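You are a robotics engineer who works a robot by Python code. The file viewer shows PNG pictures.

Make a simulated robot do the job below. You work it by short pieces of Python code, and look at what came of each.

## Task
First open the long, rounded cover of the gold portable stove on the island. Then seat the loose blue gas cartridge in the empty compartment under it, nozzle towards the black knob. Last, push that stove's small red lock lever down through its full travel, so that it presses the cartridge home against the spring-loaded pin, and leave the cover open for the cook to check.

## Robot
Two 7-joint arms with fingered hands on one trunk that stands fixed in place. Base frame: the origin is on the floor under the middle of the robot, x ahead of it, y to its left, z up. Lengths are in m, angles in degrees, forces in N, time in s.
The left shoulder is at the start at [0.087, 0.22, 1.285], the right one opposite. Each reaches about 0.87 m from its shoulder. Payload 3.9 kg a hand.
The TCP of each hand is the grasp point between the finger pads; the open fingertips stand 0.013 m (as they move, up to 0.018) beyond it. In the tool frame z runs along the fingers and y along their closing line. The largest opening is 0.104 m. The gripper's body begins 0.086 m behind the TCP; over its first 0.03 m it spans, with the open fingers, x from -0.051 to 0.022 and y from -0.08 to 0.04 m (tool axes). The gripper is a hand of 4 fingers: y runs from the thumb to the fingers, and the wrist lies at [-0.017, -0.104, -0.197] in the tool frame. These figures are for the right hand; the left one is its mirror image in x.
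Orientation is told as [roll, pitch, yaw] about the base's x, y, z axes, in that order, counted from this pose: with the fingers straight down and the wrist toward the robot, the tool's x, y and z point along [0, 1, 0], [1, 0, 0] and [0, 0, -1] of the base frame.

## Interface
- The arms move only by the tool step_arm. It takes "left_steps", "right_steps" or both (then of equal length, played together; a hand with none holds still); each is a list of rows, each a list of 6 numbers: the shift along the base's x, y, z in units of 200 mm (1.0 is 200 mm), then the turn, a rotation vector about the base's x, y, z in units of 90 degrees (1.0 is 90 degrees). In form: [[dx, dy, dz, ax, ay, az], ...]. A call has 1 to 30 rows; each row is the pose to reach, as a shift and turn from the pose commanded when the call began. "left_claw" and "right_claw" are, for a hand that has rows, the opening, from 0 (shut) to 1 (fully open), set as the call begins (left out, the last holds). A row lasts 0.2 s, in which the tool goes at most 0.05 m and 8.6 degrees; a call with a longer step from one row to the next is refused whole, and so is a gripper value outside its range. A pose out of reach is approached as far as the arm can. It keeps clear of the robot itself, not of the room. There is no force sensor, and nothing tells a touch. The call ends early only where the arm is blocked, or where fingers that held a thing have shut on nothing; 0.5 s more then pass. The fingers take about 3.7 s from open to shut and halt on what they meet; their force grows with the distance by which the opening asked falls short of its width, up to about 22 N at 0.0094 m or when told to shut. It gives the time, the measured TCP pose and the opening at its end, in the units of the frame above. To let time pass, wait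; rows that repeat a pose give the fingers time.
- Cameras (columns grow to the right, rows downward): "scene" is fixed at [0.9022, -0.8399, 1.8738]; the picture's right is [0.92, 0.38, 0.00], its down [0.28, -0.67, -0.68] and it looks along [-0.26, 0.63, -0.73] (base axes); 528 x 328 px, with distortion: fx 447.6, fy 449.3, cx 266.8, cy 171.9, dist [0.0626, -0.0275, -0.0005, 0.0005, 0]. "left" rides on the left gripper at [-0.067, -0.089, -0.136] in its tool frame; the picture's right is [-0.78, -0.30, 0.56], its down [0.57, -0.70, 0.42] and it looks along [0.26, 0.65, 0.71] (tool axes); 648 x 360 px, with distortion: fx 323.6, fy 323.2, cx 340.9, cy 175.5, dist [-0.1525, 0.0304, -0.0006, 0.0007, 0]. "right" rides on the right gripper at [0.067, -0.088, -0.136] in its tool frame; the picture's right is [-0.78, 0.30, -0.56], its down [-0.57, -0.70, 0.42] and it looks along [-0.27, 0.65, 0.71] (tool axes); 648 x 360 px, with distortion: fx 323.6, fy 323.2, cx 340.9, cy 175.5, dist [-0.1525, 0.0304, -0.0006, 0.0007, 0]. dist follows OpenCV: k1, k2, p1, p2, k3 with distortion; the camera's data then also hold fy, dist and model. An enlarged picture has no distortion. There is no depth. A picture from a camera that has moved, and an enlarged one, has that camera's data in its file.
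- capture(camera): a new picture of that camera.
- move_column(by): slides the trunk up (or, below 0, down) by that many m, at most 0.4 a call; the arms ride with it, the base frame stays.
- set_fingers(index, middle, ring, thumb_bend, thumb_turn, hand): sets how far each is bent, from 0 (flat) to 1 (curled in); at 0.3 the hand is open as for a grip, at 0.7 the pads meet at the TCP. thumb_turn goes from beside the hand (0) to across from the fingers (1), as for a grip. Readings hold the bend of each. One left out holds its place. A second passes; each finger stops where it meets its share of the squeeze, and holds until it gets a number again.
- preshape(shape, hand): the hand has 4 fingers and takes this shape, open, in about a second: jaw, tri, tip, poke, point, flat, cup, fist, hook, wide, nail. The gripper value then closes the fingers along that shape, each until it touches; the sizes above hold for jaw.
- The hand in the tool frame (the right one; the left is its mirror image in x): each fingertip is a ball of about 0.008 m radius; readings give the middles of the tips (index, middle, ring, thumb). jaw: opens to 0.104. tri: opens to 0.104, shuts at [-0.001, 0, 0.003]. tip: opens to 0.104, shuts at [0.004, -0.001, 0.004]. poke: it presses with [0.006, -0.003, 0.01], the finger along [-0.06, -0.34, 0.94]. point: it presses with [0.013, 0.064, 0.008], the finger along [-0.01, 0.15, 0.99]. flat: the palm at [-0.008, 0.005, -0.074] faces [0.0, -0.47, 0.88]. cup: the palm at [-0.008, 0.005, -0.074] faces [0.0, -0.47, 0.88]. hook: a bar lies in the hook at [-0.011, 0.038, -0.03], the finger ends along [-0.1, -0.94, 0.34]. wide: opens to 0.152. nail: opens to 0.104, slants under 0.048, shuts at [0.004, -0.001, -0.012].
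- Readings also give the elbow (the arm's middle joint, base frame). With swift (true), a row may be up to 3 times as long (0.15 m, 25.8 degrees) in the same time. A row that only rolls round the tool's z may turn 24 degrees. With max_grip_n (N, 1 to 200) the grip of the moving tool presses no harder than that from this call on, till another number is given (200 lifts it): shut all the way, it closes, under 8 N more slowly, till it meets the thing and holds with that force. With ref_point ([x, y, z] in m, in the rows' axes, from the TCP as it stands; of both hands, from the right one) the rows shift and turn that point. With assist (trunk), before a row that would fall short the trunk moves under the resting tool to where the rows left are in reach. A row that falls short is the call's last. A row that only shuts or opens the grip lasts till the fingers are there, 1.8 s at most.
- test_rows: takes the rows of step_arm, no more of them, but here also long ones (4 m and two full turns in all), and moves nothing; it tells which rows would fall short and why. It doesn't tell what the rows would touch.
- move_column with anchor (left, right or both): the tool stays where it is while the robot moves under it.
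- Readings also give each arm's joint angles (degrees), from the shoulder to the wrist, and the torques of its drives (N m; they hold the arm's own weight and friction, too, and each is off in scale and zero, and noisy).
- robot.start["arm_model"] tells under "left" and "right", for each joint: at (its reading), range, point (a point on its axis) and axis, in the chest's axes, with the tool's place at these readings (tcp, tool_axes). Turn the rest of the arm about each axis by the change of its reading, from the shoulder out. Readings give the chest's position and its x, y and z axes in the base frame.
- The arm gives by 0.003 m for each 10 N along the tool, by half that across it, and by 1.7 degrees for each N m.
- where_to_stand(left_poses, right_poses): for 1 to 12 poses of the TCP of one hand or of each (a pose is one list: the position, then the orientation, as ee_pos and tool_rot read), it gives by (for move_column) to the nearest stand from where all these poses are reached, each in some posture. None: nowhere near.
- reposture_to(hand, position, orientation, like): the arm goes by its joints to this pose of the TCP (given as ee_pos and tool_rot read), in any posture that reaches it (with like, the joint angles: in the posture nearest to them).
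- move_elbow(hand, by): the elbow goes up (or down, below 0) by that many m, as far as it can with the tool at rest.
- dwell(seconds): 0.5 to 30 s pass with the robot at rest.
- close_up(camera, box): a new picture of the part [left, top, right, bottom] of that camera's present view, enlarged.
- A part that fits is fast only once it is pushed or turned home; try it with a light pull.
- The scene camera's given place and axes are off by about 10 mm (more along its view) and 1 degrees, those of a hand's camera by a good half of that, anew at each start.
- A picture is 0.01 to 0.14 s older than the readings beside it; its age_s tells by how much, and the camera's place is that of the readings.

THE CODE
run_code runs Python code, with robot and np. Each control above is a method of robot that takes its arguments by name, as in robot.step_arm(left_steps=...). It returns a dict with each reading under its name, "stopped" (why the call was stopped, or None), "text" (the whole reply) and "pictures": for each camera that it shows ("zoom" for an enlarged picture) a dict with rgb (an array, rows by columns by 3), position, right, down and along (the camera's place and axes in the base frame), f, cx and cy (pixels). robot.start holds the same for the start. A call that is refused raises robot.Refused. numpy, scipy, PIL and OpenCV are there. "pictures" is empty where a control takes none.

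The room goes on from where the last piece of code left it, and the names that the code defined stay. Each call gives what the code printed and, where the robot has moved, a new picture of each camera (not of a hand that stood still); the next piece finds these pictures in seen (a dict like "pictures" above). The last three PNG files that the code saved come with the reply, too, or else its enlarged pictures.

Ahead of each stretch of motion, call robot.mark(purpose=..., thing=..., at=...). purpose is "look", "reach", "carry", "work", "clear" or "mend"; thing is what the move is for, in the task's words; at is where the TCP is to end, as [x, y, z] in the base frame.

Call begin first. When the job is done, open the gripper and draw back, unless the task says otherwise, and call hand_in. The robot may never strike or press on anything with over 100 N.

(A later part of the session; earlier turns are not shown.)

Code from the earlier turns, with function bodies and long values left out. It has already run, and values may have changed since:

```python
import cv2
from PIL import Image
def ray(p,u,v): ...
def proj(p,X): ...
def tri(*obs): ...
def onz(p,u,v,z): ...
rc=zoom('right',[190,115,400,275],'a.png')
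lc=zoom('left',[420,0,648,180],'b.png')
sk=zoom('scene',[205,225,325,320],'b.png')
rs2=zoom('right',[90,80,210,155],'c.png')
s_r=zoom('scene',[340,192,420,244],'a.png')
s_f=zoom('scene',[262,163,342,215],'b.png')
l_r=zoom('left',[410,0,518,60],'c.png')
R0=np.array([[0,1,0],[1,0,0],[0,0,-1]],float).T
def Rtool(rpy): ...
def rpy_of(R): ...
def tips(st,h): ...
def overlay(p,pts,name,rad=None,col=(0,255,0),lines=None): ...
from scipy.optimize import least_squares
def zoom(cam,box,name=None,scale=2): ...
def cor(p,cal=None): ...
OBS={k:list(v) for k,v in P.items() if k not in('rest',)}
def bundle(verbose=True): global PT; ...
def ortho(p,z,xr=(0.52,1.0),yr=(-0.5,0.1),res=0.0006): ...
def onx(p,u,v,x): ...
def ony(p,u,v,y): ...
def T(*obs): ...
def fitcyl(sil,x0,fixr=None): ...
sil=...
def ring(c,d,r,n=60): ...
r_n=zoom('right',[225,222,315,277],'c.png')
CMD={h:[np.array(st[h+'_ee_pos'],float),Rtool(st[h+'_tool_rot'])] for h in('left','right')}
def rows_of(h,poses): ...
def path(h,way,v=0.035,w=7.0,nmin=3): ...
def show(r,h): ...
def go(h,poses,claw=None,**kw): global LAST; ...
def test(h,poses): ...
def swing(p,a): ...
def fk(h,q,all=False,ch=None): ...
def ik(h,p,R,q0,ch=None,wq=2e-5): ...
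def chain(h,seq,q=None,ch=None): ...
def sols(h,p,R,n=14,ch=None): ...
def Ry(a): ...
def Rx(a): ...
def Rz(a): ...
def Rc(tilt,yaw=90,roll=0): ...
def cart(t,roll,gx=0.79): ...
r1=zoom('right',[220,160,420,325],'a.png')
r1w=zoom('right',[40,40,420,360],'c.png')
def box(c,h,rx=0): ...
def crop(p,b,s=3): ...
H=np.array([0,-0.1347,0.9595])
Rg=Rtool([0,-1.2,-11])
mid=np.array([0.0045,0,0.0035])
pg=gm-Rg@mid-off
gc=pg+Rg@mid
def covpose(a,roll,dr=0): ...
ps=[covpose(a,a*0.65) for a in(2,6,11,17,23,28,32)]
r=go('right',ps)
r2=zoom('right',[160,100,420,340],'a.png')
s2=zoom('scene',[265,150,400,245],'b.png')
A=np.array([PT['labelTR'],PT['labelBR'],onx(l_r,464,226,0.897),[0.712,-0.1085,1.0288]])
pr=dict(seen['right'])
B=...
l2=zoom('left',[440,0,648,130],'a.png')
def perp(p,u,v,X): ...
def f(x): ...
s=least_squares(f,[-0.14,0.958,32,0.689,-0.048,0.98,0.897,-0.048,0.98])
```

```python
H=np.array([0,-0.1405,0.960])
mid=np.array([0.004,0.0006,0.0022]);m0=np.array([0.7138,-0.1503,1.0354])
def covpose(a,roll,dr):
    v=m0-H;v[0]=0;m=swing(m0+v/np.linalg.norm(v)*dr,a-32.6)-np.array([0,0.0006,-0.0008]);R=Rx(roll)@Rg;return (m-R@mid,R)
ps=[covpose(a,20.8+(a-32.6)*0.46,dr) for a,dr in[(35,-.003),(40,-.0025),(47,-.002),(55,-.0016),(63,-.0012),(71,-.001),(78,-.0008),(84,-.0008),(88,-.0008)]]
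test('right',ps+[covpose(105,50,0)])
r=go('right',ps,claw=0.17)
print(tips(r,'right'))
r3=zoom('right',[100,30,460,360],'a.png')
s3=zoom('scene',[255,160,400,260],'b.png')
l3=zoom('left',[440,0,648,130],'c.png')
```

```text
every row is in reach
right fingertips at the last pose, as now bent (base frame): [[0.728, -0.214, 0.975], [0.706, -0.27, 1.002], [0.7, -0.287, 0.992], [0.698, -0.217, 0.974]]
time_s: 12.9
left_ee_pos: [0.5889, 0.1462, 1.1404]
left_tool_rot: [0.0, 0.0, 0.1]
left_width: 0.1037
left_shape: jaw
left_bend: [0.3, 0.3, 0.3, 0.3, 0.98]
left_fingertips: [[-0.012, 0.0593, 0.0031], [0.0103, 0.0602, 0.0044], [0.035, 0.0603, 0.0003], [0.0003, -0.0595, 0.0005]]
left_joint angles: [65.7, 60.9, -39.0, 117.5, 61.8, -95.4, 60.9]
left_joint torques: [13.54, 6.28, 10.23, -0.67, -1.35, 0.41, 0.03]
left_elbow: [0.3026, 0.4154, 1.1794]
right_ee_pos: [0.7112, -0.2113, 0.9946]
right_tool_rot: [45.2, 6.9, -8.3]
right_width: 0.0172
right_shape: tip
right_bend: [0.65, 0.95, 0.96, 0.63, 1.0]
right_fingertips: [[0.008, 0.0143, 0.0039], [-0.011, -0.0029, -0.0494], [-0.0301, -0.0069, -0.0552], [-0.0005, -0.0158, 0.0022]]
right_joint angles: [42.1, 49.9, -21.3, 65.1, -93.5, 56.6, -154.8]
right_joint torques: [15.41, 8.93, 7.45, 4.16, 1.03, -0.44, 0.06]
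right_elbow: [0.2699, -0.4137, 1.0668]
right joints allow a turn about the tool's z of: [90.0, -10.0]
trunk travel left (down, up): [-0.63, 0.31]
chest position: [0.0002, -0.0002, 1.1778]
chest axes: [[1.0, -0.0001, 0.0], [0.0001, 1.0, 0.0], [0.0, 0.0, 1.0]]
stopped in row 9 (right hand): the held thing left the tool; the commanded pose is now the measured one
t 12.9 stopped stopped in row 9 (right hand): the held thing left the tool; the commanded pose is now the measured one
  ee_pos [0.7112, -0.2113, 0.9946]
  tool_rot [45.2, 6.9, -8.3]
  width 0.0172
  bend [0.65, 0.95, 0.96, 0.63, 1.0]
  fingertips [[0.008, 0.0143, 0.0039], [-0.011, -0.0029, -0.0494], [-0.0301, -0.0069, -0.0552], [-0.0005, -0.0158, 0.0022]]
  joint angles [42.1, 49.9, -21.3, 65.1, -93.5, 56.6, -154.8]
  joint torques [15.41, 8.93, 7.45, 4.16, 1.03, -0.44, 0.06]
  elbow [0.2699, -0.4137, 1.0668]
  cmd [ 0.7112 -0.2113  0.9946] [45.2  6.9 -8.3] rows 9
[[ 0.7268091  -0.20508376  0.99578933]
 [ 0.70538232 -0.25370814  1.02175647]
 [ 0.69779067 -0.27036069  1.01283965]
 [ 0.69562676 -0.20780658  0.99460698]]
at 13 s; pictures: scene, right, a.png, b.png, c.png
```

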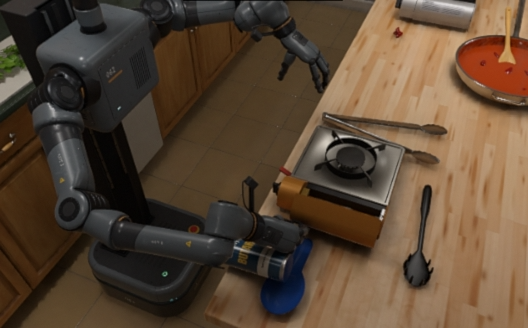

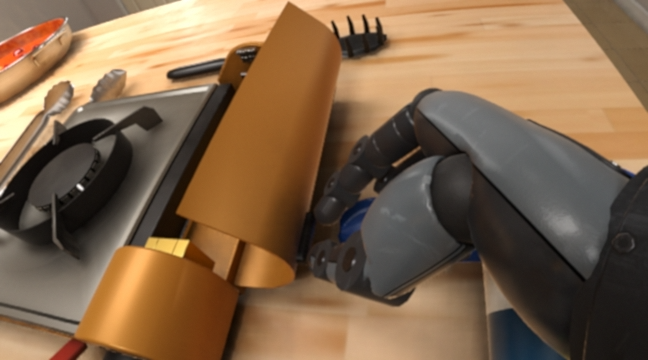

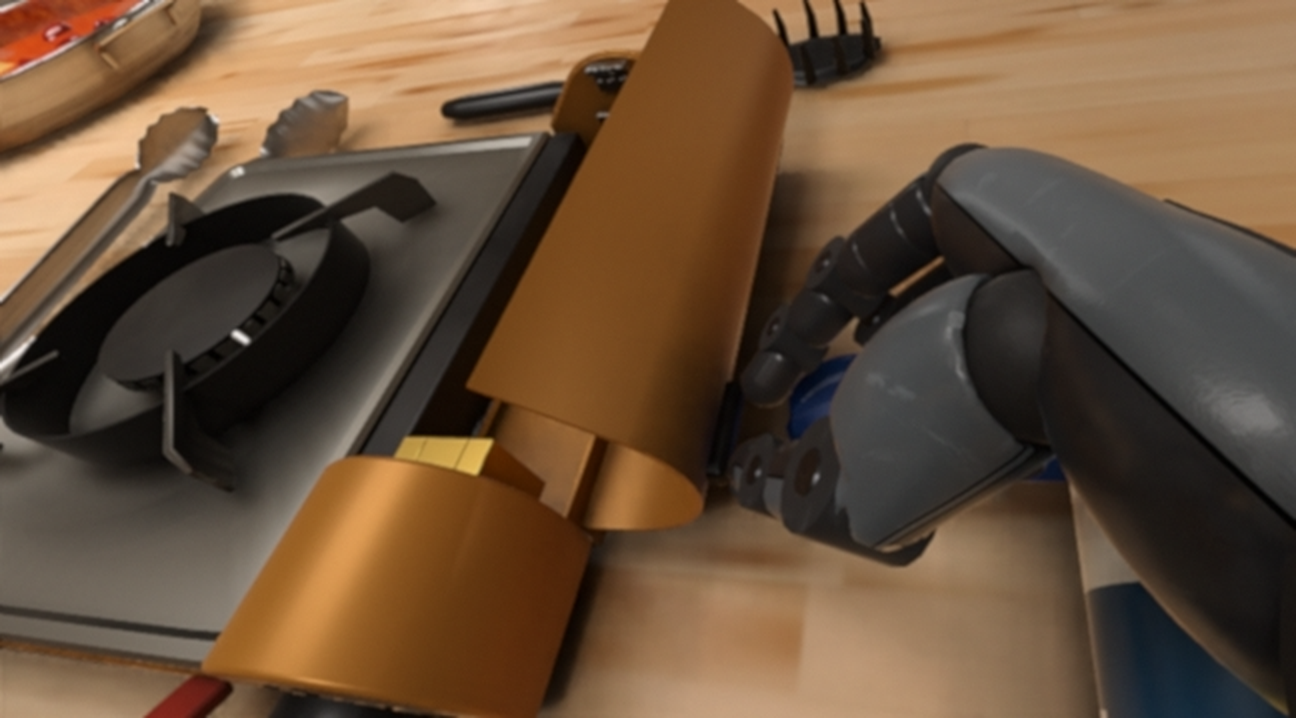

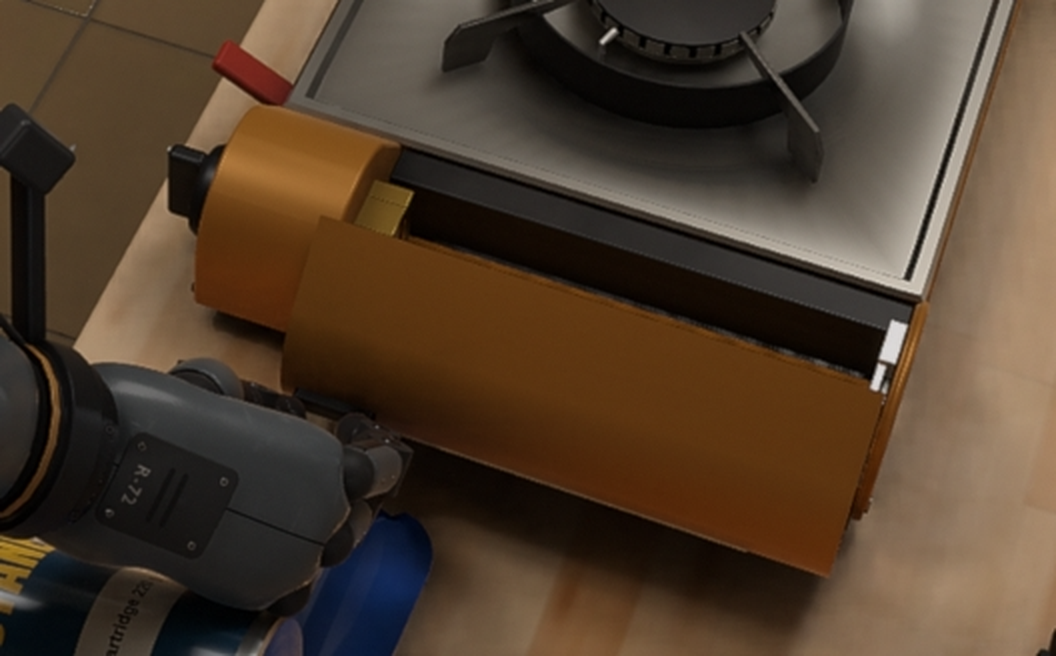

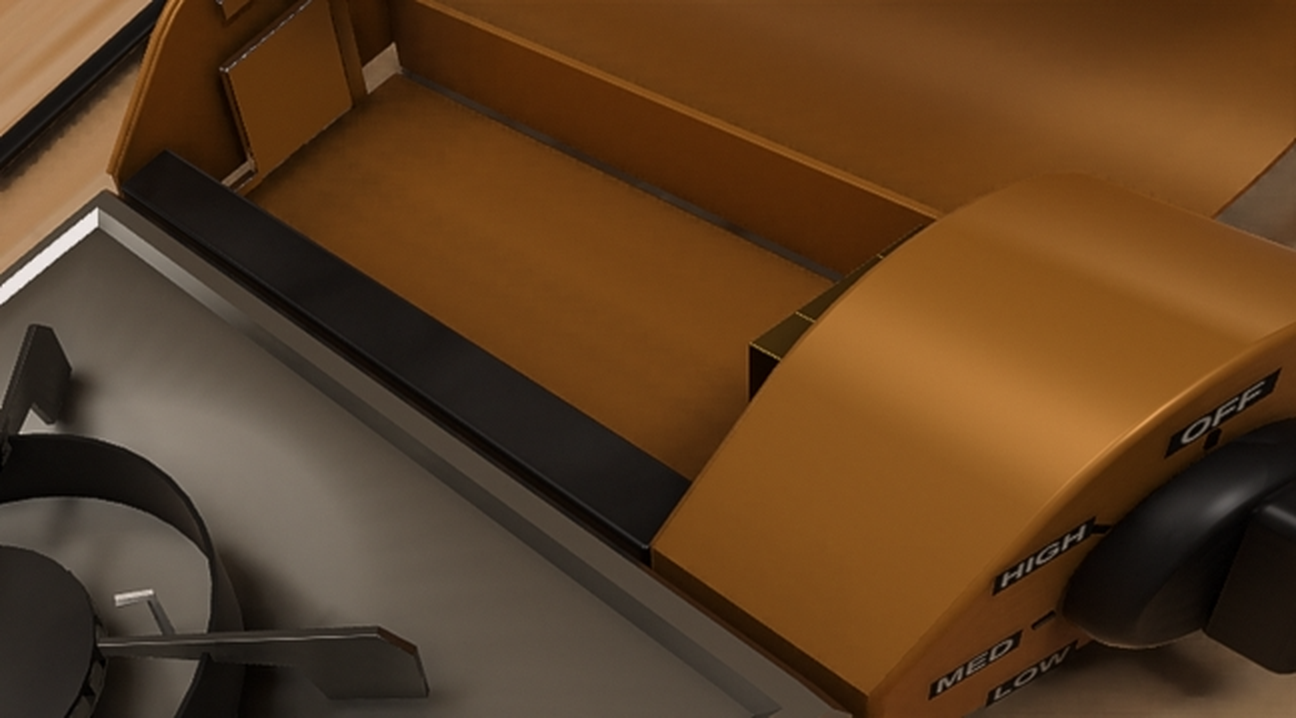

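```python
pr3=dict(seen['right']);pr3['cam']='right'
F=T((r3,468,386),(s3,320,218));Bk=T((pr3,289,2),(s3,883,391));print(F,Bk)
ang=lambda X:np.degrees(np.arctan2(X[2]-H[2],X[1]-H[1])-np.arctan2(0.978-H[2],-0.049-H[1]))
print('angle',ang(F[0]),ang(Bk[0]),np.linalg.norm((F[0]-H)[1:]))
print('stove still?',proj(cor(s3),[PT['suppFR'],PT['suppBR'],PT['pin']]),proj(cor(l3),[PT['suppFR'],PT['trayBR']]),proj(cor(r3),[PT['suppFR'],PT['suppBR'],PT['innerBR']]))
print('brass top corner +y',T((r3,408,437),(s3,414,191),(l3,750,345)))
print('brass top corner -y',T((r3,493,439),(s3,395,236)))
print('rail rear',T((l3,165,150),(r3,578,134)))
a=zoom('left',[460,0,568,60],'a.png');l3a=a
s3a=zoom('scene',[335,185,415,235],'b.png')
r3a=zoom('right',[110,200,260,300],'c.png')
```

```text
(array([ 0.6904, -0.1569,  1.0503]), [0.0, 0.0]) (array([ 0.8976, -0.1574,  1.0519]), [0.0008, 0.0008])
angle 89.16448949982777 89.29082993201955 0.09177717581185427
stove still? [[443.55352583  71.27383543]
 [814.99726935 180.95316897]
 [195.70449578 285.31038591]] [[424.42088098 690.39668011]
 [104.68718274 188.54161682]] [[232.66873534 490.20396305]
 [436.13940803 205.53923525]
 [531.65148035 141.68896347]]
brass top corner +y (array([ 0.7052, -0.0837,  0.9928]), [0.0009, 0.0009, 0.0005])
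brass top corner -y (array([ 0.7067, -0.1126,  0.9932]), [0.0039, 0.0039])
rail rear (array([ 0.9003, -0.0644,  0.9749]), [0.001, 0.001])
at 13 s; pictures: a.png, b.png, c.png
```

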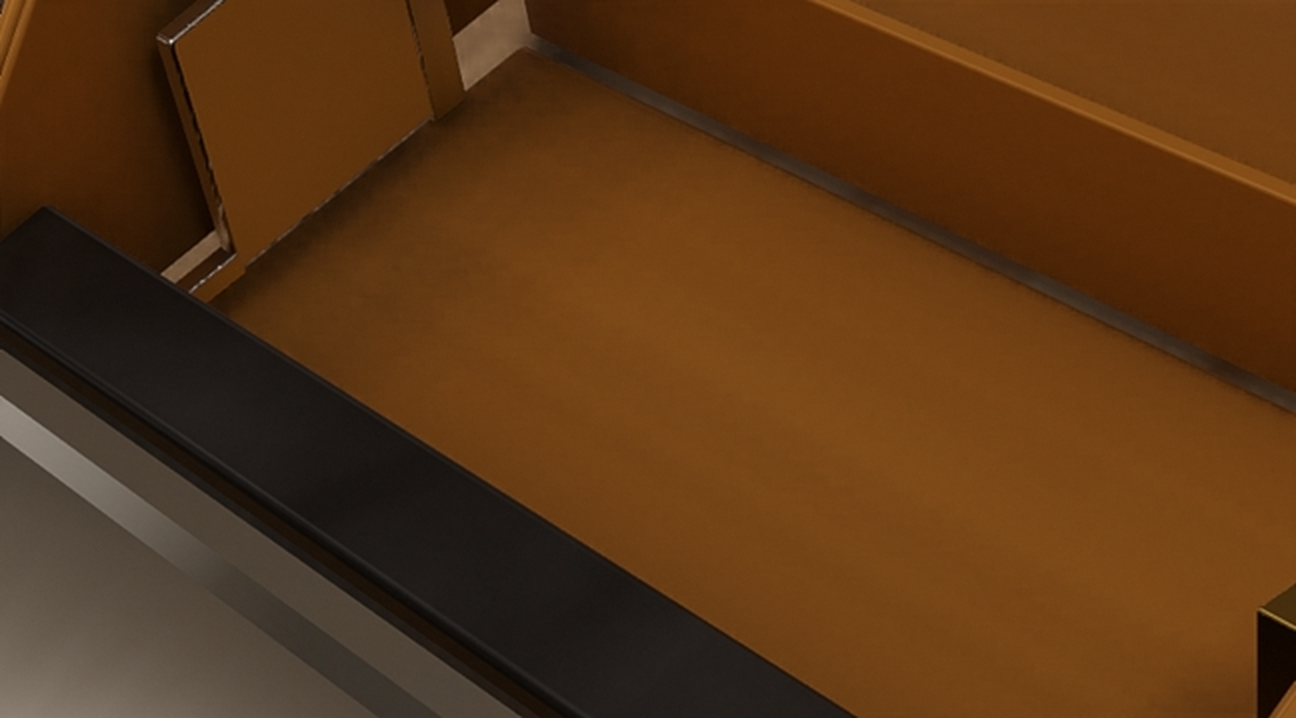

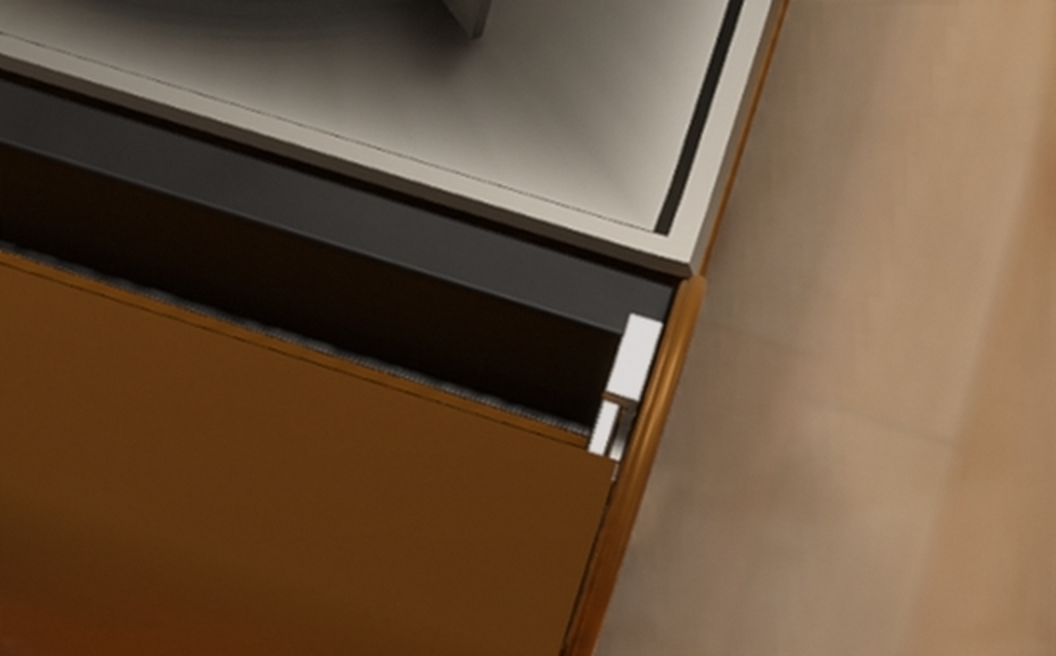

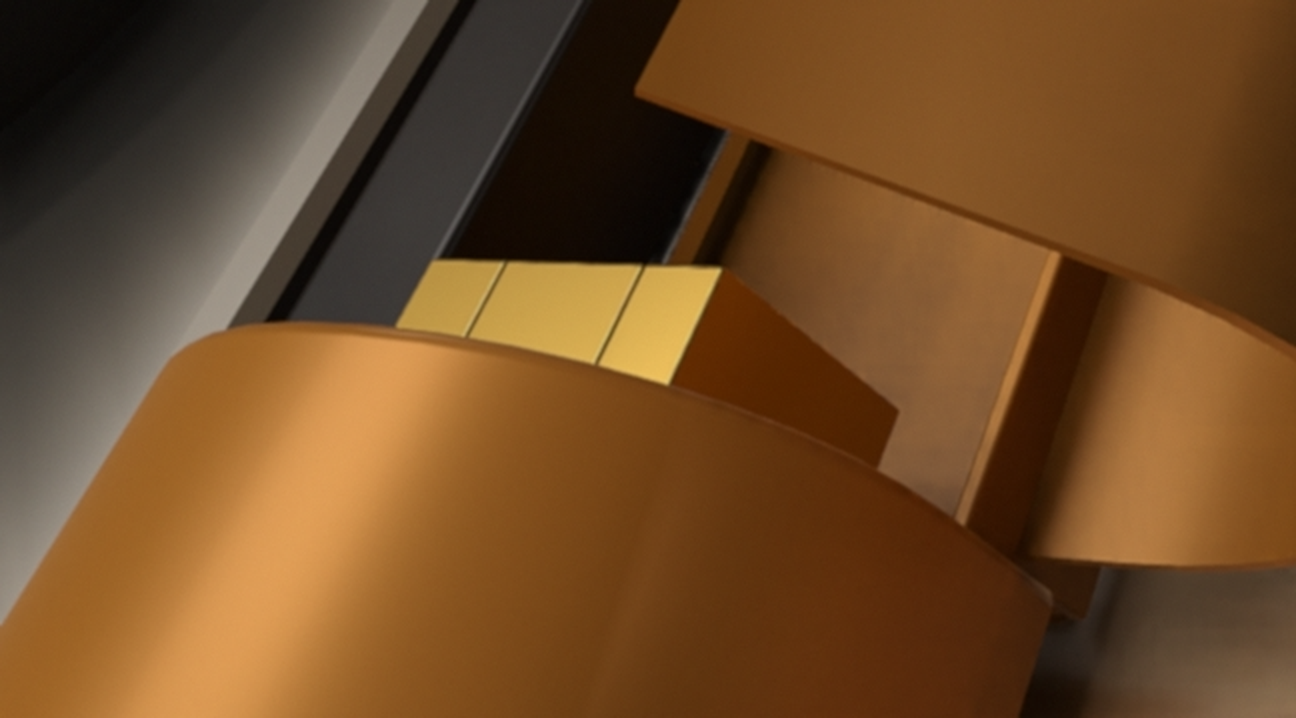

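```python
sk2=zoom('scene',[205,225,325,320],'a.png')
Image.fromarray(((sk['rgb'].astype(float)+sk2['rgb'])/2).astype(np.uint8)).save('b.png')
for z in(0.975,0.978):print('skirt edge',onz(cor(l3),415,0,z),onz(cor(l3),940,215,z),onz(cor(r3a),1056,255,z),onz(cor(r3a),963,522,z))
for z in(0.973,0.975):print('rail edge',onz(cor(l3),165,150,z),onz(cor(l3),690,483,z),onz(cor(r3a),590,0,z),onz(cor(r3a),447,256,z),onz(cor(s3a),0,145,z),onz(cor(s3a),620,335,z))
for z in(0.945,0.948):print('floor',onz(cor(l3a),433,120,z),onz(cor(l3a),245,272,z),onz(cor(l3a),527,48,z),onz(cor(r3a),899,411,z))
print('plate',[onx(l3,*uv,0.892) for uv in[(226,72),(330,0),(352,107),(256,170)]], [onz(cor(s3a),*uv,0.985) for uv in [(604,401),(588,449),(618,403)]])
print('brass',[onz(cor(r3a),*uv,0.9928) for uv in[(432,261),(505,262),(643,265),(722,268)]])
```

```text
skirt edge [ 0.8788 -0.1314  0.975 ] [ 0.717 -0.133  0.975] [ 0.7169 -0.141   0.975 ] [ 0.6886 -0.1414  0.975 ]
skirt edge [ 0.875  -0.1293  0.978 ] [ 0.7148 -0.1308  0.978 ] [ 0.7154 -0.143   0.978 ] [ 0.6876 -0.1434  0.978 ]
rail edge [ 0.9012 -0.0648  0.973 ] [ 0.6983 -0.0658  0.973 ] [ 0.7508 -0.063   0.973 ] [ 0.7157 -0.0631  0.973 ] [ 0.7677 -0.0635  0.973 ] [ 0.8919 -0.0631  0.973 ]
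rail edge [ 0.8985 -0.0639  0.975 ] [ 0.697  -0.0648  0.975 ] [ 0.7495 -0.0652  0.975 ] [ 0.7147 -0.0654  0.975 ] [ 0.768  -0.0652  0.975 ] [ 0.8919 -0.0648  0.975 ]
floor [ 0.8948 -0.1168  0.945 ] [ 0.8945 -0.0858  0.945 ] [ 0.8942 -0.1314  0.945 ] [ 0.7112 -0.1076  0.945 ]
floor [ 0.8912 -0.115   0.948 ] [ 0.8909 -0.0843  0.948 ] [ 0.8907 -0.1295  0.948 ] [ 0.71   -0.1099  0.948 ]
plate [array([ 0.892 , -0.0841,  0.9876]), array([ 0.892 , -0.1162,  0.9837]), array([ 0.892 , -0.1153,  0.9479]), array([ 0.892 , -0.084 ,  0.9522])] [array([ 0.8929, -0.0901,  0.985 ]), array([ 0.8927, -0.1024,  0.985 ]), array([ 0.8954, -0.0895,  0.985 ])]
brass [array([ 0.7054, -0.0837,  0.9928]), array([ 0.7055, -0.0925,  0.9928]), array([ 0.7057, -0.1087,  0.9928]), array([ 0.7056, -0.1177,  0.9928])]
at 13 s; pictures: a.png, b.png
```

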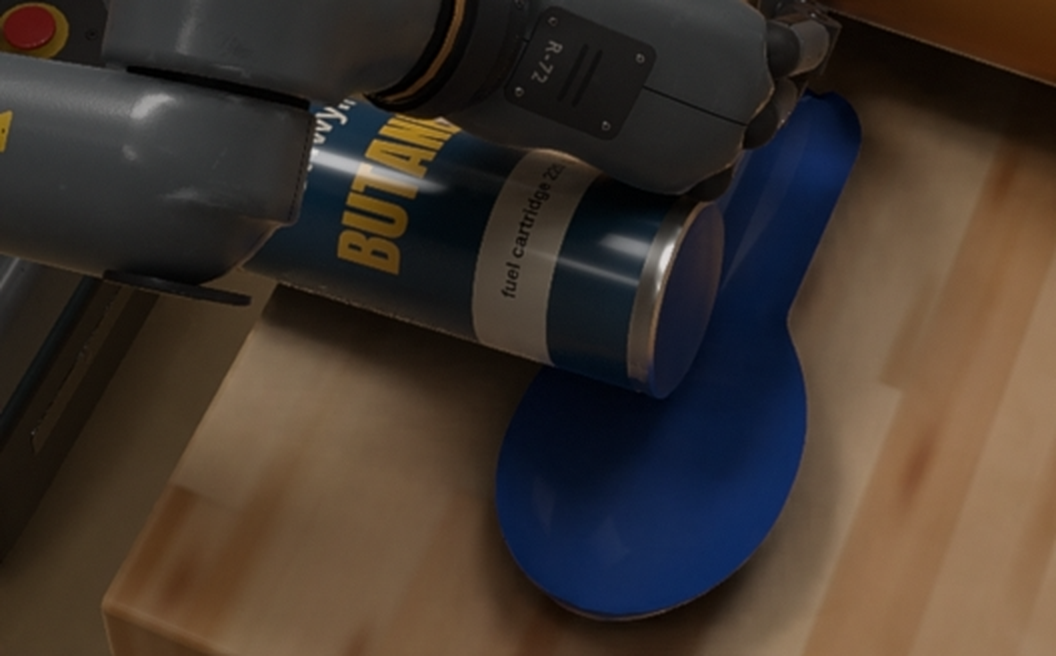

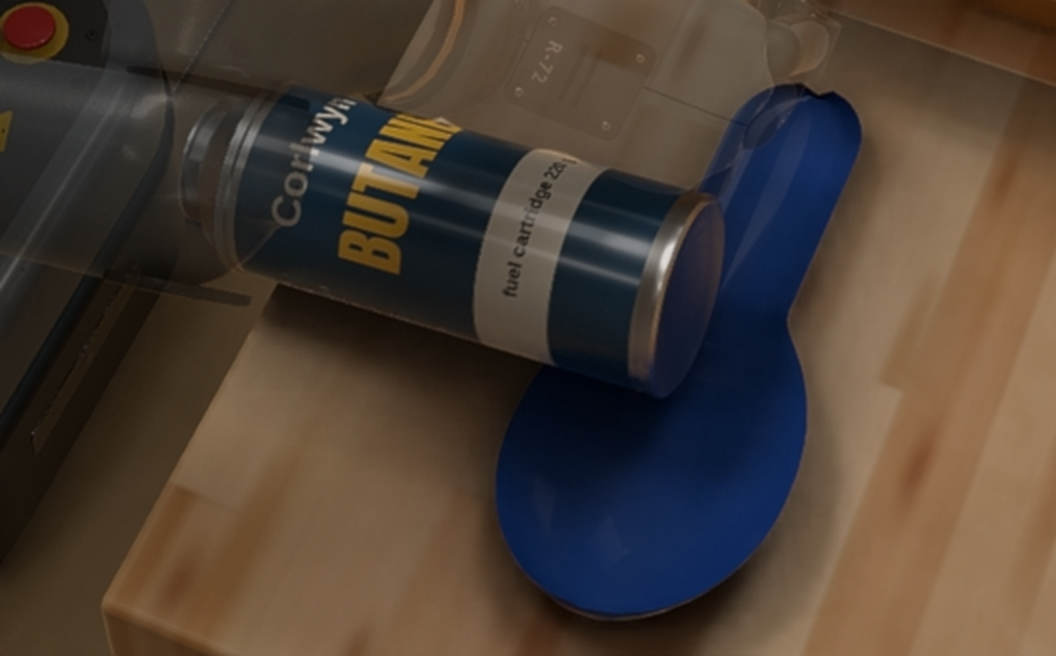

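```python
robot.mark(purpose='clear',thing='stove cover',at=[0.72,-0.205,1.08])
p0,Rn=CMD['right']
ps=path('right',[(p0+[0,-0.005,0.012],Rx(-4)@Rn),([0.714,-0.218,1.045],Rx(28)@Rz(-18)@R0),([0.72,-0.205,1.08],Rx(12)@Rz(-35)@R0)],v=0.025)
r=go('right',ps,claw=0.25)
r4=zoom('right',[60,30,460,360],'a.png')
s4=zoom('scene',[255,160,400,260],'b.png')
l4=zoom('left',[440,0,648,130],'c.png')
```

```text
t 14.7 stopped None
  ee_pos [0.7225, -0.2055, 1.0791]
  tool_rot [9.9, 6.9, -34.3]
  width 0.0273
  bend [0.61, 0.93, 0.95, 0.6, 1.0]
  fingertips [[0.0089, 0.0201, 0.0036], [-0.0114, -0.0037, -0.0461], [-0.0303, -0.0069, -0.0538], [0.0005, -0.0218, 0.0031]]
  joint angles [74.8, 50.6, -43.2, 64.4, -124.8, 87.0, -120.0]
  joint torques [18.14, 6.15, 7.6, 1.35, 0.25, -0.38, 0.04]
  elbow [0.3356, -0.3656, 1.1911]
  cmd [ 0.72  -0.205  1.08 ] [  9.9   6.8 -34.4] rows 7
at 15 s; pictures: scene, right, a.png, b.png, c.png
```

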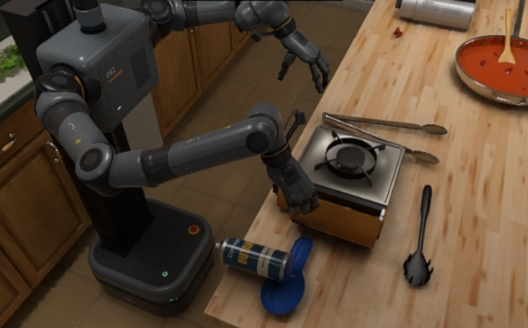

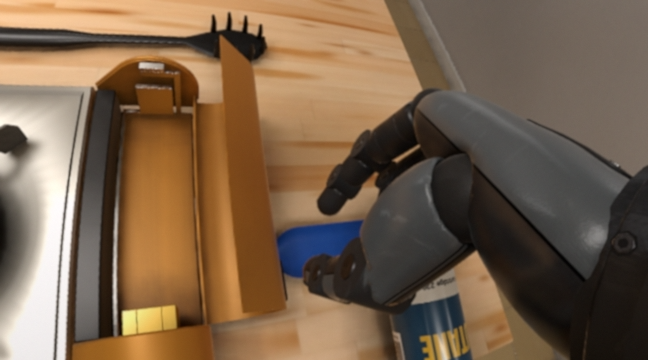

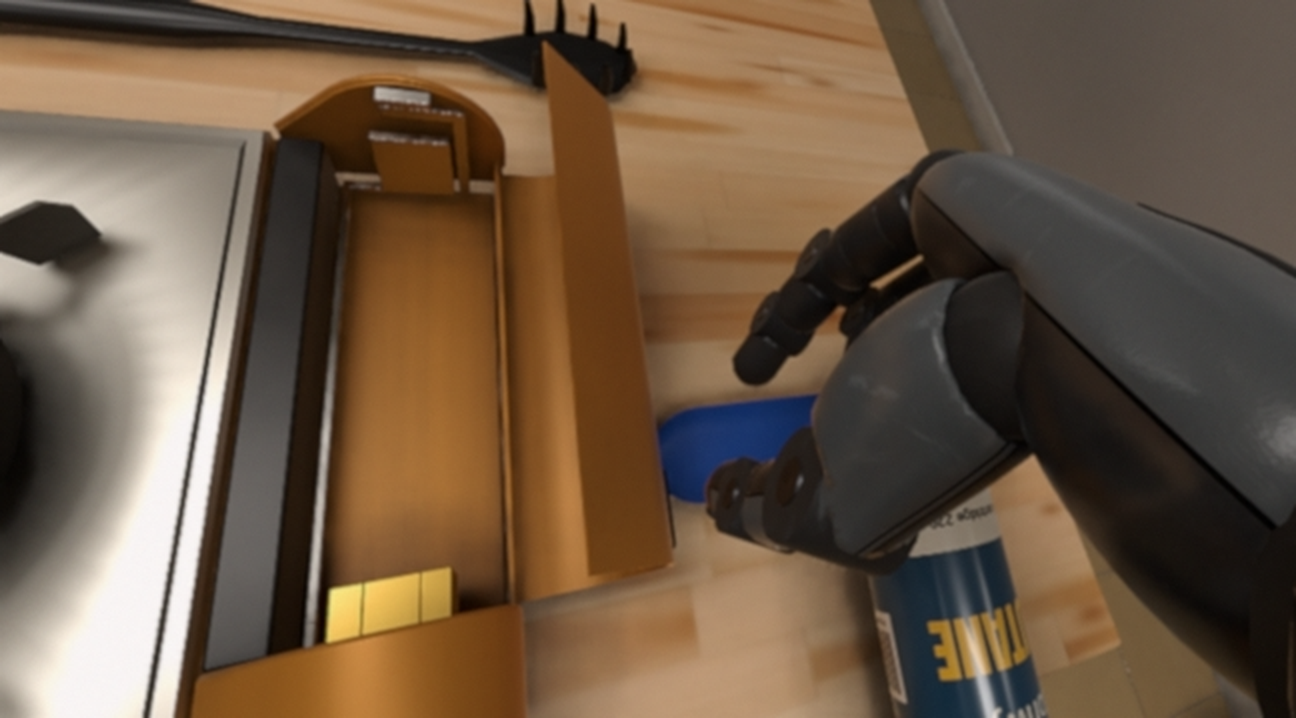

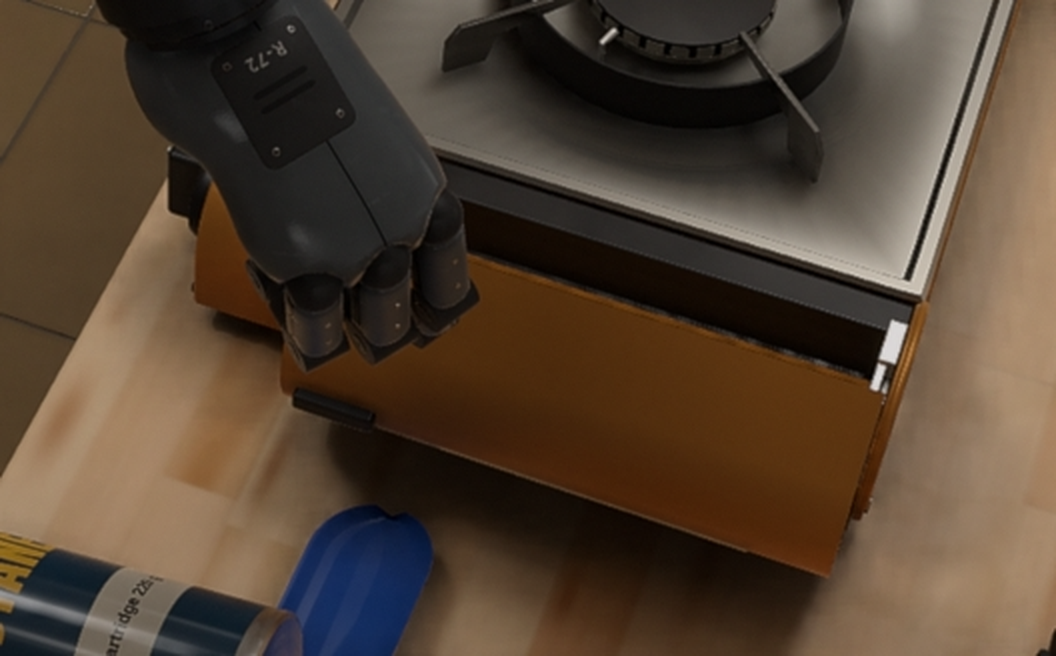

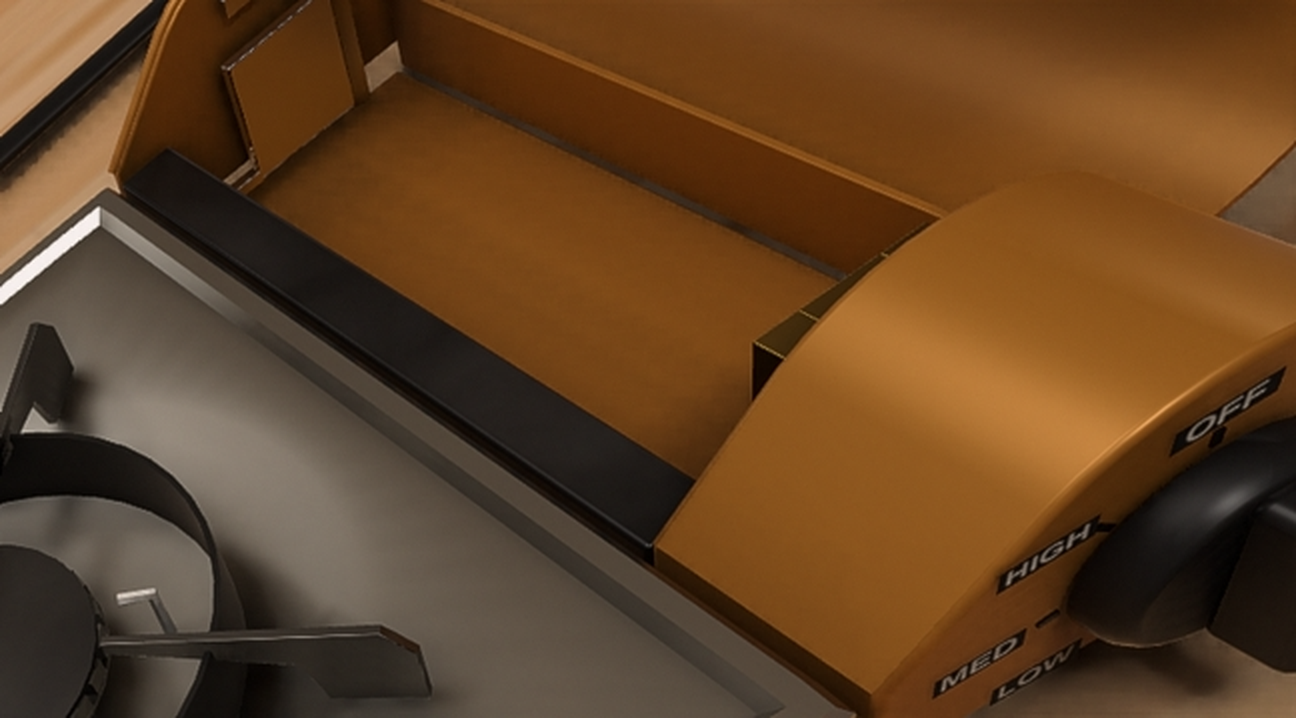

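```python
r4a=zoom('right',[88,48,218,124],'a.png')
r4b=zoom('right',[85,275,235,360],'b.png')
for k,uv in dict(innerBR=(245,141),trayBR=(266,132),suppBR=(102,236)).items():
    print(k,proj(cor(r4),PT[k]),uv);OBS[k].append((r4,)+uv)
for k,uv in dict(suppFR=(232,490),suppBR=(436,204),innerBR=(531,139)).items():OBS[k].append((r3,)+uv)
OBS['brassL']=[(r3a,432,261),(s3,414,191),(l3,750,345),(r4,329,588)]
OBS['brassR']=[(r3a,722,268),(r4,450,568)]
OBS['railR']=[(l3a,46,206),(r4,322,141)]
OBS['freeF']=[(r3,468,386),(s3,320,218),(r4,588,575)]
OBS['freeB']=[(pr3,289,2),(s3,883,391),(r4,544,41)]
bundle()
```

```text
innerBR [[240.99281565 139.58740277]] (245, 141)
trayBR [[260.33374265 132.26607651]] (266, 132)
suppBR [[ 91.62742148 231.66282463]] (102, 236)
scene [ 7.2 -3.7  7. ] [ 0.13 -0.55  0.06]
left [-0.3 -3.3  6.5] [-0.14 -0.31  0.24]
right [ 7.5  3.6 -3.9] [0.49 0.07 0.56]
tabF [ 0.6988 -0.1102  1.0212] [0.0002, 0.0002, 0.0003]
tabB [ 0.7262 -0.1093  1.0209] [0.0004, 0.0007, 0.0005]
levL [ 0.6036 -0.0292  0.9846] [0.0007, 0.0009, 0.0014]
levR [ 0.6031 -0.0421  0.9855] [0.0003, 0.0004, 0.0004]
trayFR [ 0.6363 -0.046   0.9772] [0.0008, 0.0011, 0.0009, 0.0004]
trayBR [ 0.8997 -0.0464  0.977 ] [0.0003, 0.0007, 0.0004, 0.0005]
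knobm [ 0.6077 -0.1014  0.9944] [0.0001, 0.0003, 0.0002]
spark [0.7512 0.0344 0.991 ] [0.0005, 0.0002, 0.0004, 0.0006]
labelTL [ 0.7098 -0.1174  1.0147] [0.0001, 0.0002, 0.0001]
labelTR [ 0.8681 -0.1177  1.0146] [0.0002, 0.0002]
labelBL [ 0.7104 -0.141   0.9878] [0.0002, 0.0002]
labelBR [ 0.8677 -0.1413  0.9876] [0.0001, 0.0001]
innerFR [ 0.6433 -0.0402  0.978 ] [0.0004, 0.0002, 0.0004, 0.0002]
innerBR [ 0.8936 -0.0403  0.9781] [0.0003, 0.0004, 0.0006, 0.0008, 0.0005, 0.0008]
pin [ 0.6326 -0.1357  0.9599] [0.0006, 0.001, 0.0011]
suppFR [ 0.6897 -0.0014  0.9758] [0.0003, 0.0006, 0.0004, 0.0001, 0.0004]
suppBR [ 0.8464 -0.0021  0.9759] [0.0003, 0.0007, 0.0005, 0.0016, 0.0005]
suppFL [0.6907 0.1563 0.9762] [0.0003, 0.0003]
suppFLin [0.7359 0.1099 1.0001] [0.0003, 0.0003]
suppBRin [0.802  0.0446 1.    ] [0.0, 0.0004, 0.0008, 0.0011]
suppBLin [0.8018 0.1105 1.0001] [0.0002, 0.0002]
suppFRin [0.7362 0.0447 1.    ] [0.0006, 0.0002, 0.0005, 0.0003]
tong [0.6378 0.2544 0.9664] [0.0003, 0.0003]
brandR [0.6337 0.0126 0.9521] [0.0001, 0.0001]
C [ 0.6029 -0.3459  0.9966] [0.0007, 0.0007]
n [ 0.604  -0.3041  1.0027] [0.0003, 0.0003]
g [ 0.684  -0.3007  1.0103] [0.0002, 0.0002]
hnd1 [ 0.5838 -0.0917  0.6624] [0.0001, 0.0001]
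hnd1b [ 0.5811 -0.0909  0.6113] [0.0002, 0.0002]
hnd2 [ 0.5852 -0.0994  0.8214] [0.0001, 0.0001]
seam [ 0.6892 -0.0507  0.9777] [0.0002, 0.0002]
brassL [ 0.7044 -0.085   0.9929] [0.0003, 0.0008, 0.0005, 0.0008]
brassR [ 0.7041 -0.1192  0.9934] [0.0, 0.0]
railR [ 0.8994 -0.0662  0.9741] [0.0003, 0.0003]
freeF [ 0.69   -0.1572  1.0494] [0.0001, 0.0001, 0.0002]
freeB [ 0.8987 -0.1576  1.05  ] [0.001, 0.0005, 0.0007]
known [0.0016, 0.0005, 0.0009, 0.0005, 0.0005, 0.001, 0.0015, 0.003, 0.0004, 0.0011, 0.0003, 0.0015, 0.0012, 0.0005]
at 15 s; pictures: a.png, b.png
```

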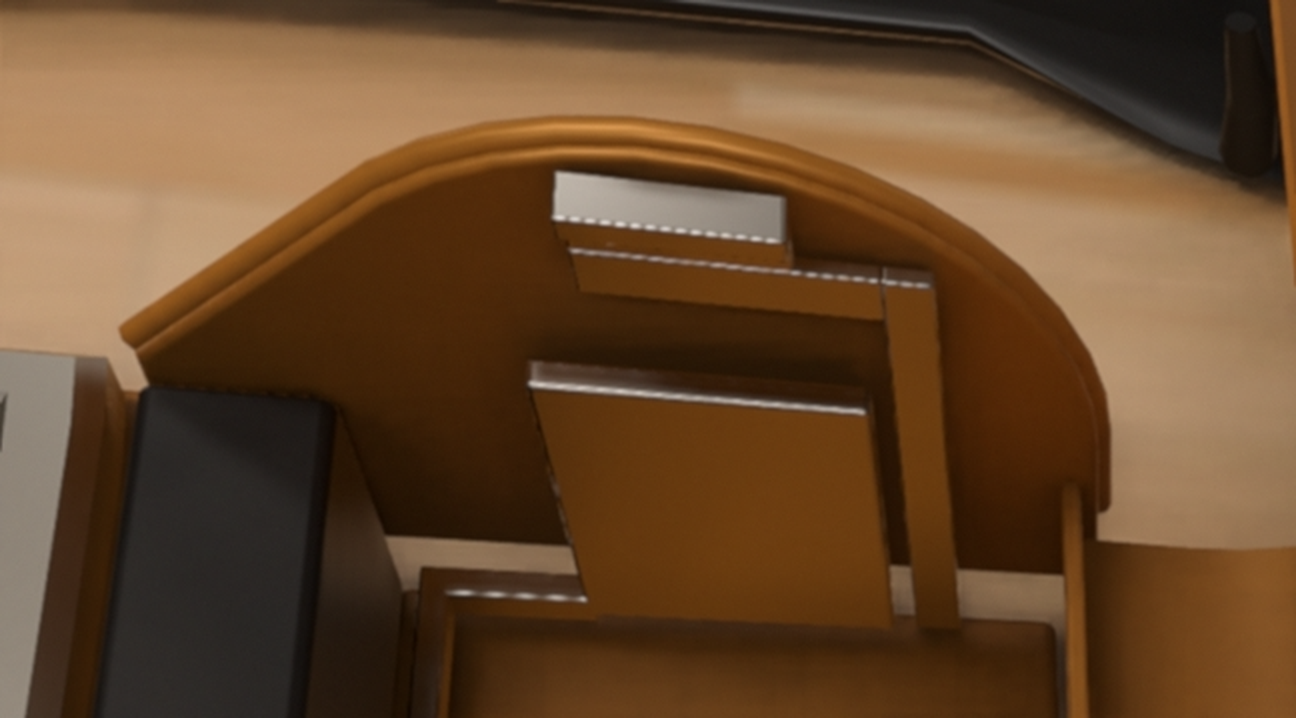

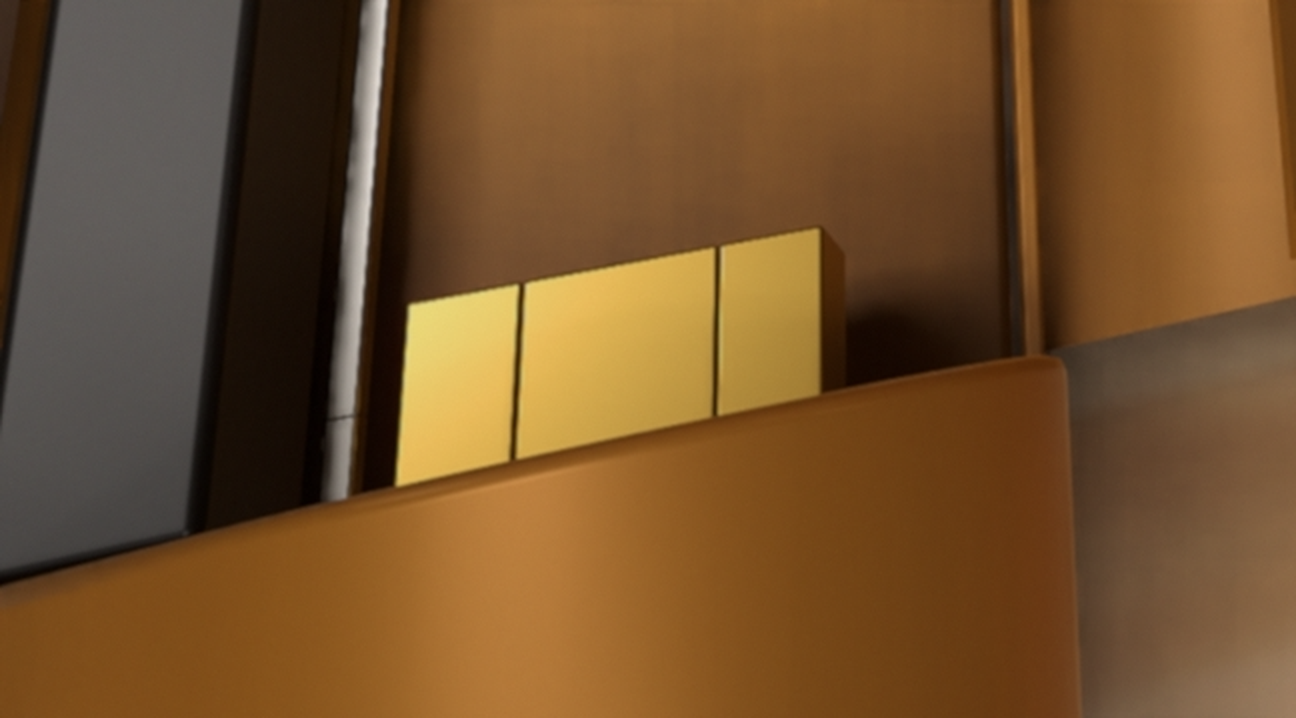

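```python
print('cam',cor(r4)['position'])
print('plate TL',T((r4a,531,388),(l3a,171,43)))
print('plate BR',T((r4a,890,628),(l3a,433,120)))
print('plate TR',T((r4a,866,412),(l3,327,-6)))
print('upper tab',T((r4a,554,218),(s3a,631,314)),T((r4a,783,241),(s3a,607,393)))
print('upper bar',T((r4a,580,290),(l3,229,20)))
print('floor corner',T((r4a,1052,625),(l3a,527,48)))
print('rod',T((r4a,586,600),(l3a,233,252)),onz(cor(r4a),447,592,.951),onz(cor(r4b),352,480,.951))
def line2(pa,ua,pb,ub):
    # line parallel to x seen in two views
    A=[];b=[]
    for p,us in((pa,ua),(pb,ub)):
        for u in us:
            o,r=ray(cor(p),*u);n=np.array([r[2],-r[1]]);n/=np.linalg.norm(n);A.append(n);b.append(n@o[1:])
    return np.linalg.lstsq(np.array(A),np.array(b),rcond=None)[0].round(4)
print('skirt top',line2(l3,[(425,0),(940,213)],r3a,[(1056,255),(963,522)]),line2(l3,[(425,0),(940,213)],r4,[(497,167),(512,600)]))
s=least_squares(fitcyl(sil,0.66),[-0.32,0.985,0,0,0.033]);print(s.x)
ca=np.array([0.66,s.x[0],s.x[1]]);cd=np.array([1,s.x[2],s.x[3]]);cd/=np.linalg.norm(cd);cr=s.x[4]
def fitring(obs,a,d,t0,r0):
    def f(x):
        res=[]
        for p,u,v in obs:
            o,r=ray(cor(p),u,v);Rg_=ring(a+d*x[0],d,x[1],720);res.append(np.linalg.norm(np.cross(Rg_-o,r),axis=1).min())
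        return res
    s=least_squares(f,[t0,r0],x_scale=0.001,diff_step=1e-3);return s.x.round(4),np.round(s.fun,4)
print('flange',fitring([(r_n,424,390),(r_n,470,372),(r_n,600,420),(r_n,720,495),(r_n,757,543),(r_n,700,557),(r_n,480,465),(sk,180,190),(sk,190,130),(sk,213,103)],ca,cd,-0.098,0.02))
print('base',fitring([(sk,724,240),(sk,700,345),(sk,662,396),(sk,652,345),(sk,675,245),(sk,710,195),(rc,715,164),(rc,770,180),(rc,812,218)],ca,cd,0.074,0.033))
print('shoulder',fitring([(r_n,414,180),(r_n,500,140),(r_n,700,205),(r_n,880,322),(r_n,948,420)],ca,cd,-0.079,0.033))
o,r_=ray(cor(r_n),556,532);M=np.c_[cd,-r_];t=np.linalg.lstsq(M,o-ca,rcond=None)[0];print('nozzle t',t[0],np.linalg.norm(ca+cd*t[0]-o-r_*t[1]))
```

```text
cam [ 0.68084519 -0.13579228  1.2383963 ]
plate TL (array([ 0.8931, -0.0867,  0.9865]), [0.0, 0.0])
plate BR (array([ 0.8932, -0.1178,  0.9464]), [0.0005, 0.0005])
plate TR (array([ 0.8936, -0.118 ,  0.9854]), [0.0008, 0.0008])
upper tab (array([ 0.8928, -0.0926,  1.0122]), [0.0001, 0.0001]) (array([ 0.893 , -0.1122,  1.012 ]), [0.0002, 0.0002])
upper bar (array([ 0.8969, -0.0926,  0.9974]), [0.0004, 0.0004])
floor corner (array([ 0.8991, -0.136 ,  0.9409]), [0.0005, 0.0005])
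rod (array([ 0.8927, -0.0864,  0.9504]), [0.0001, 0.0001]) [ 0.8923 -0.0731  0.951 ] [ 0.6919 -0.0736  0.951 ]
skirt top [-0.1385  0.9696] [-0.1383  0.9699]
[-0.32237401  0.9824175   0.00741442  0.11706306  0.03229736]
flange (array([-0.1006,  0.0201]), array([0.0006, 0.    , 0.0005, 0.0002, 0.0008, 0.0001, 0.0002, 0.0009,
       0.0006, 0.0002]))
base (array([0.0755, 0.033 ]), array([0.0001, 0.0001, 0.0008, 0.0002, 0.0004, 0.0004, 0.0001, 0.0006,
       0.0002]))
shoulder (array([-0.0797,  0.0331]), array([0.0007, 0.0001, 0.0003, 0.0003, 0.0008]))
nozzle t -0.10818920496309678 0.0006632517332937399
at 15 s; pictures: none, as the robot has not moved
```

```python
H=np.array([0,-0.1412,0.960]);E0=np.array([0.735,-0.1573,1.0497]);th=np.array([0.0005,-0.0218,0.0031])
Rp=Rc(8,-72,5)
def pushpose(da,gap=0.0,dz=0):
    e=swing(E0,da)+[0,0.0088+gap,-0.001+dz];return (e-Rp@th,Rp)
robot.mark(purpose='reach',thing='top edge of the stove cover',at=pushpose(0,0.003)[0].round(4).tolist())
ps=path('right',[(pushpose(0,-0.002,0.022)[0],Rc(5,-62,7)),pushpose(0,0.005,0.006),pushpose(0,0.003)],v=0.02)
test('right',ps+[pushpose(25)])
r=go('right',ps,max_grip_n=4);print(tips(r,'right')[3])
def covcheck():
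    s=zoom('scene',[255,160,400,260]);im=cv2.resize(s['rgb'],None,fx=2,fy=2,interpolation=cv2.INTER_CUBIC)
    g=lambda a:cv2.cvtColor(np.ascontiguousarray(a),cv2.COLOR_RGB2GRAY)[0:260,640:1040].astype(np.float32)
    sh=cv2.phaseCorrelate(g(s4['rgb']),g(im))[0];print('stove shift px',np.round(sh,1));Image.fromarray(im).save('b.png');return np.hypot(*sh)
robot.mark(purpose='work',thing='stove cover',at=pushpose(20)[0].round(4).tolist())
r=go('right',[pushpose(1.5),pushpose(5)]);print(tips(r,'right')[3]);covcheck()
```

```text
every row is in reach
right fingertips at the last pose, as now bent (base frame): [[0.756, -0.223, 1.032], [0.723, -0.212, 1.079], [0.703, -0.214, 1.085], [0.735, -0.186, 1.034]]
t 16.5 stopped None
  ee_pos [0.7419, -0.1679, 1.0506]
  tool_rot [9.5, 2.3, -72.1]
  width 0.0274
  bend [0.61, 0.93, 0.95, 0.6, 1.0]
  fingertips [[0.0089, 0.0201, 0.0036], [-0.0114, -0.0037, -0.0461], [-0.0303, -0.0069, -0.0538], [0.0005, -0.0218, 0.0031]]
  joint angles [86.8, 33.8, -57.3, 46.4, -135.7, 98.8, -82.6]
  joint torques [18.87, 5.4, 6.41, 1.11, -0.14, -0.1, 0.04]
  elbow [0.3758, -0.2728, 1.2122]
  cmd [ 0.7408 -0.1667  1.0508] [  9.1   2.3 -72.2] rows 7
[ 0.73612448 -0.14674951  1.04850231]
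t 17.4 stopped None
  ee_pos [0.742, -0.1749, 1.0483]
  tool_rot [9.5, 2.2, -71.9]
  width 0.0277
  bend [0.61, 0.93, 0.95, 0.59, 1.0]
  fingertips [[0.0089, 0.0201, 0.0036], [-0.0114, -0.0037, -0.0461], [-0.0303, -0.0069, -0.0538], [0.001, -0.0261, 0.0038]]
  joint angles [86.1, 35.2, -57.3, 47.7, -135.3, 98.5, -82.9]
  joint torques [17.64, 8.45, 5.12, -0.16, -0.84, 0.48, 0.06]
  elbow [0.3725, -0.2824, 1.213]
  cmd [ 0.7408 -0.1774  1.0491] [  9.1   2.3 -72.2] rows 2
[ 0.73538822 -0.14947783  1.04572172]
stove shift px [0. 0.]
at 17 s; pictures: scene, right, b.png
```

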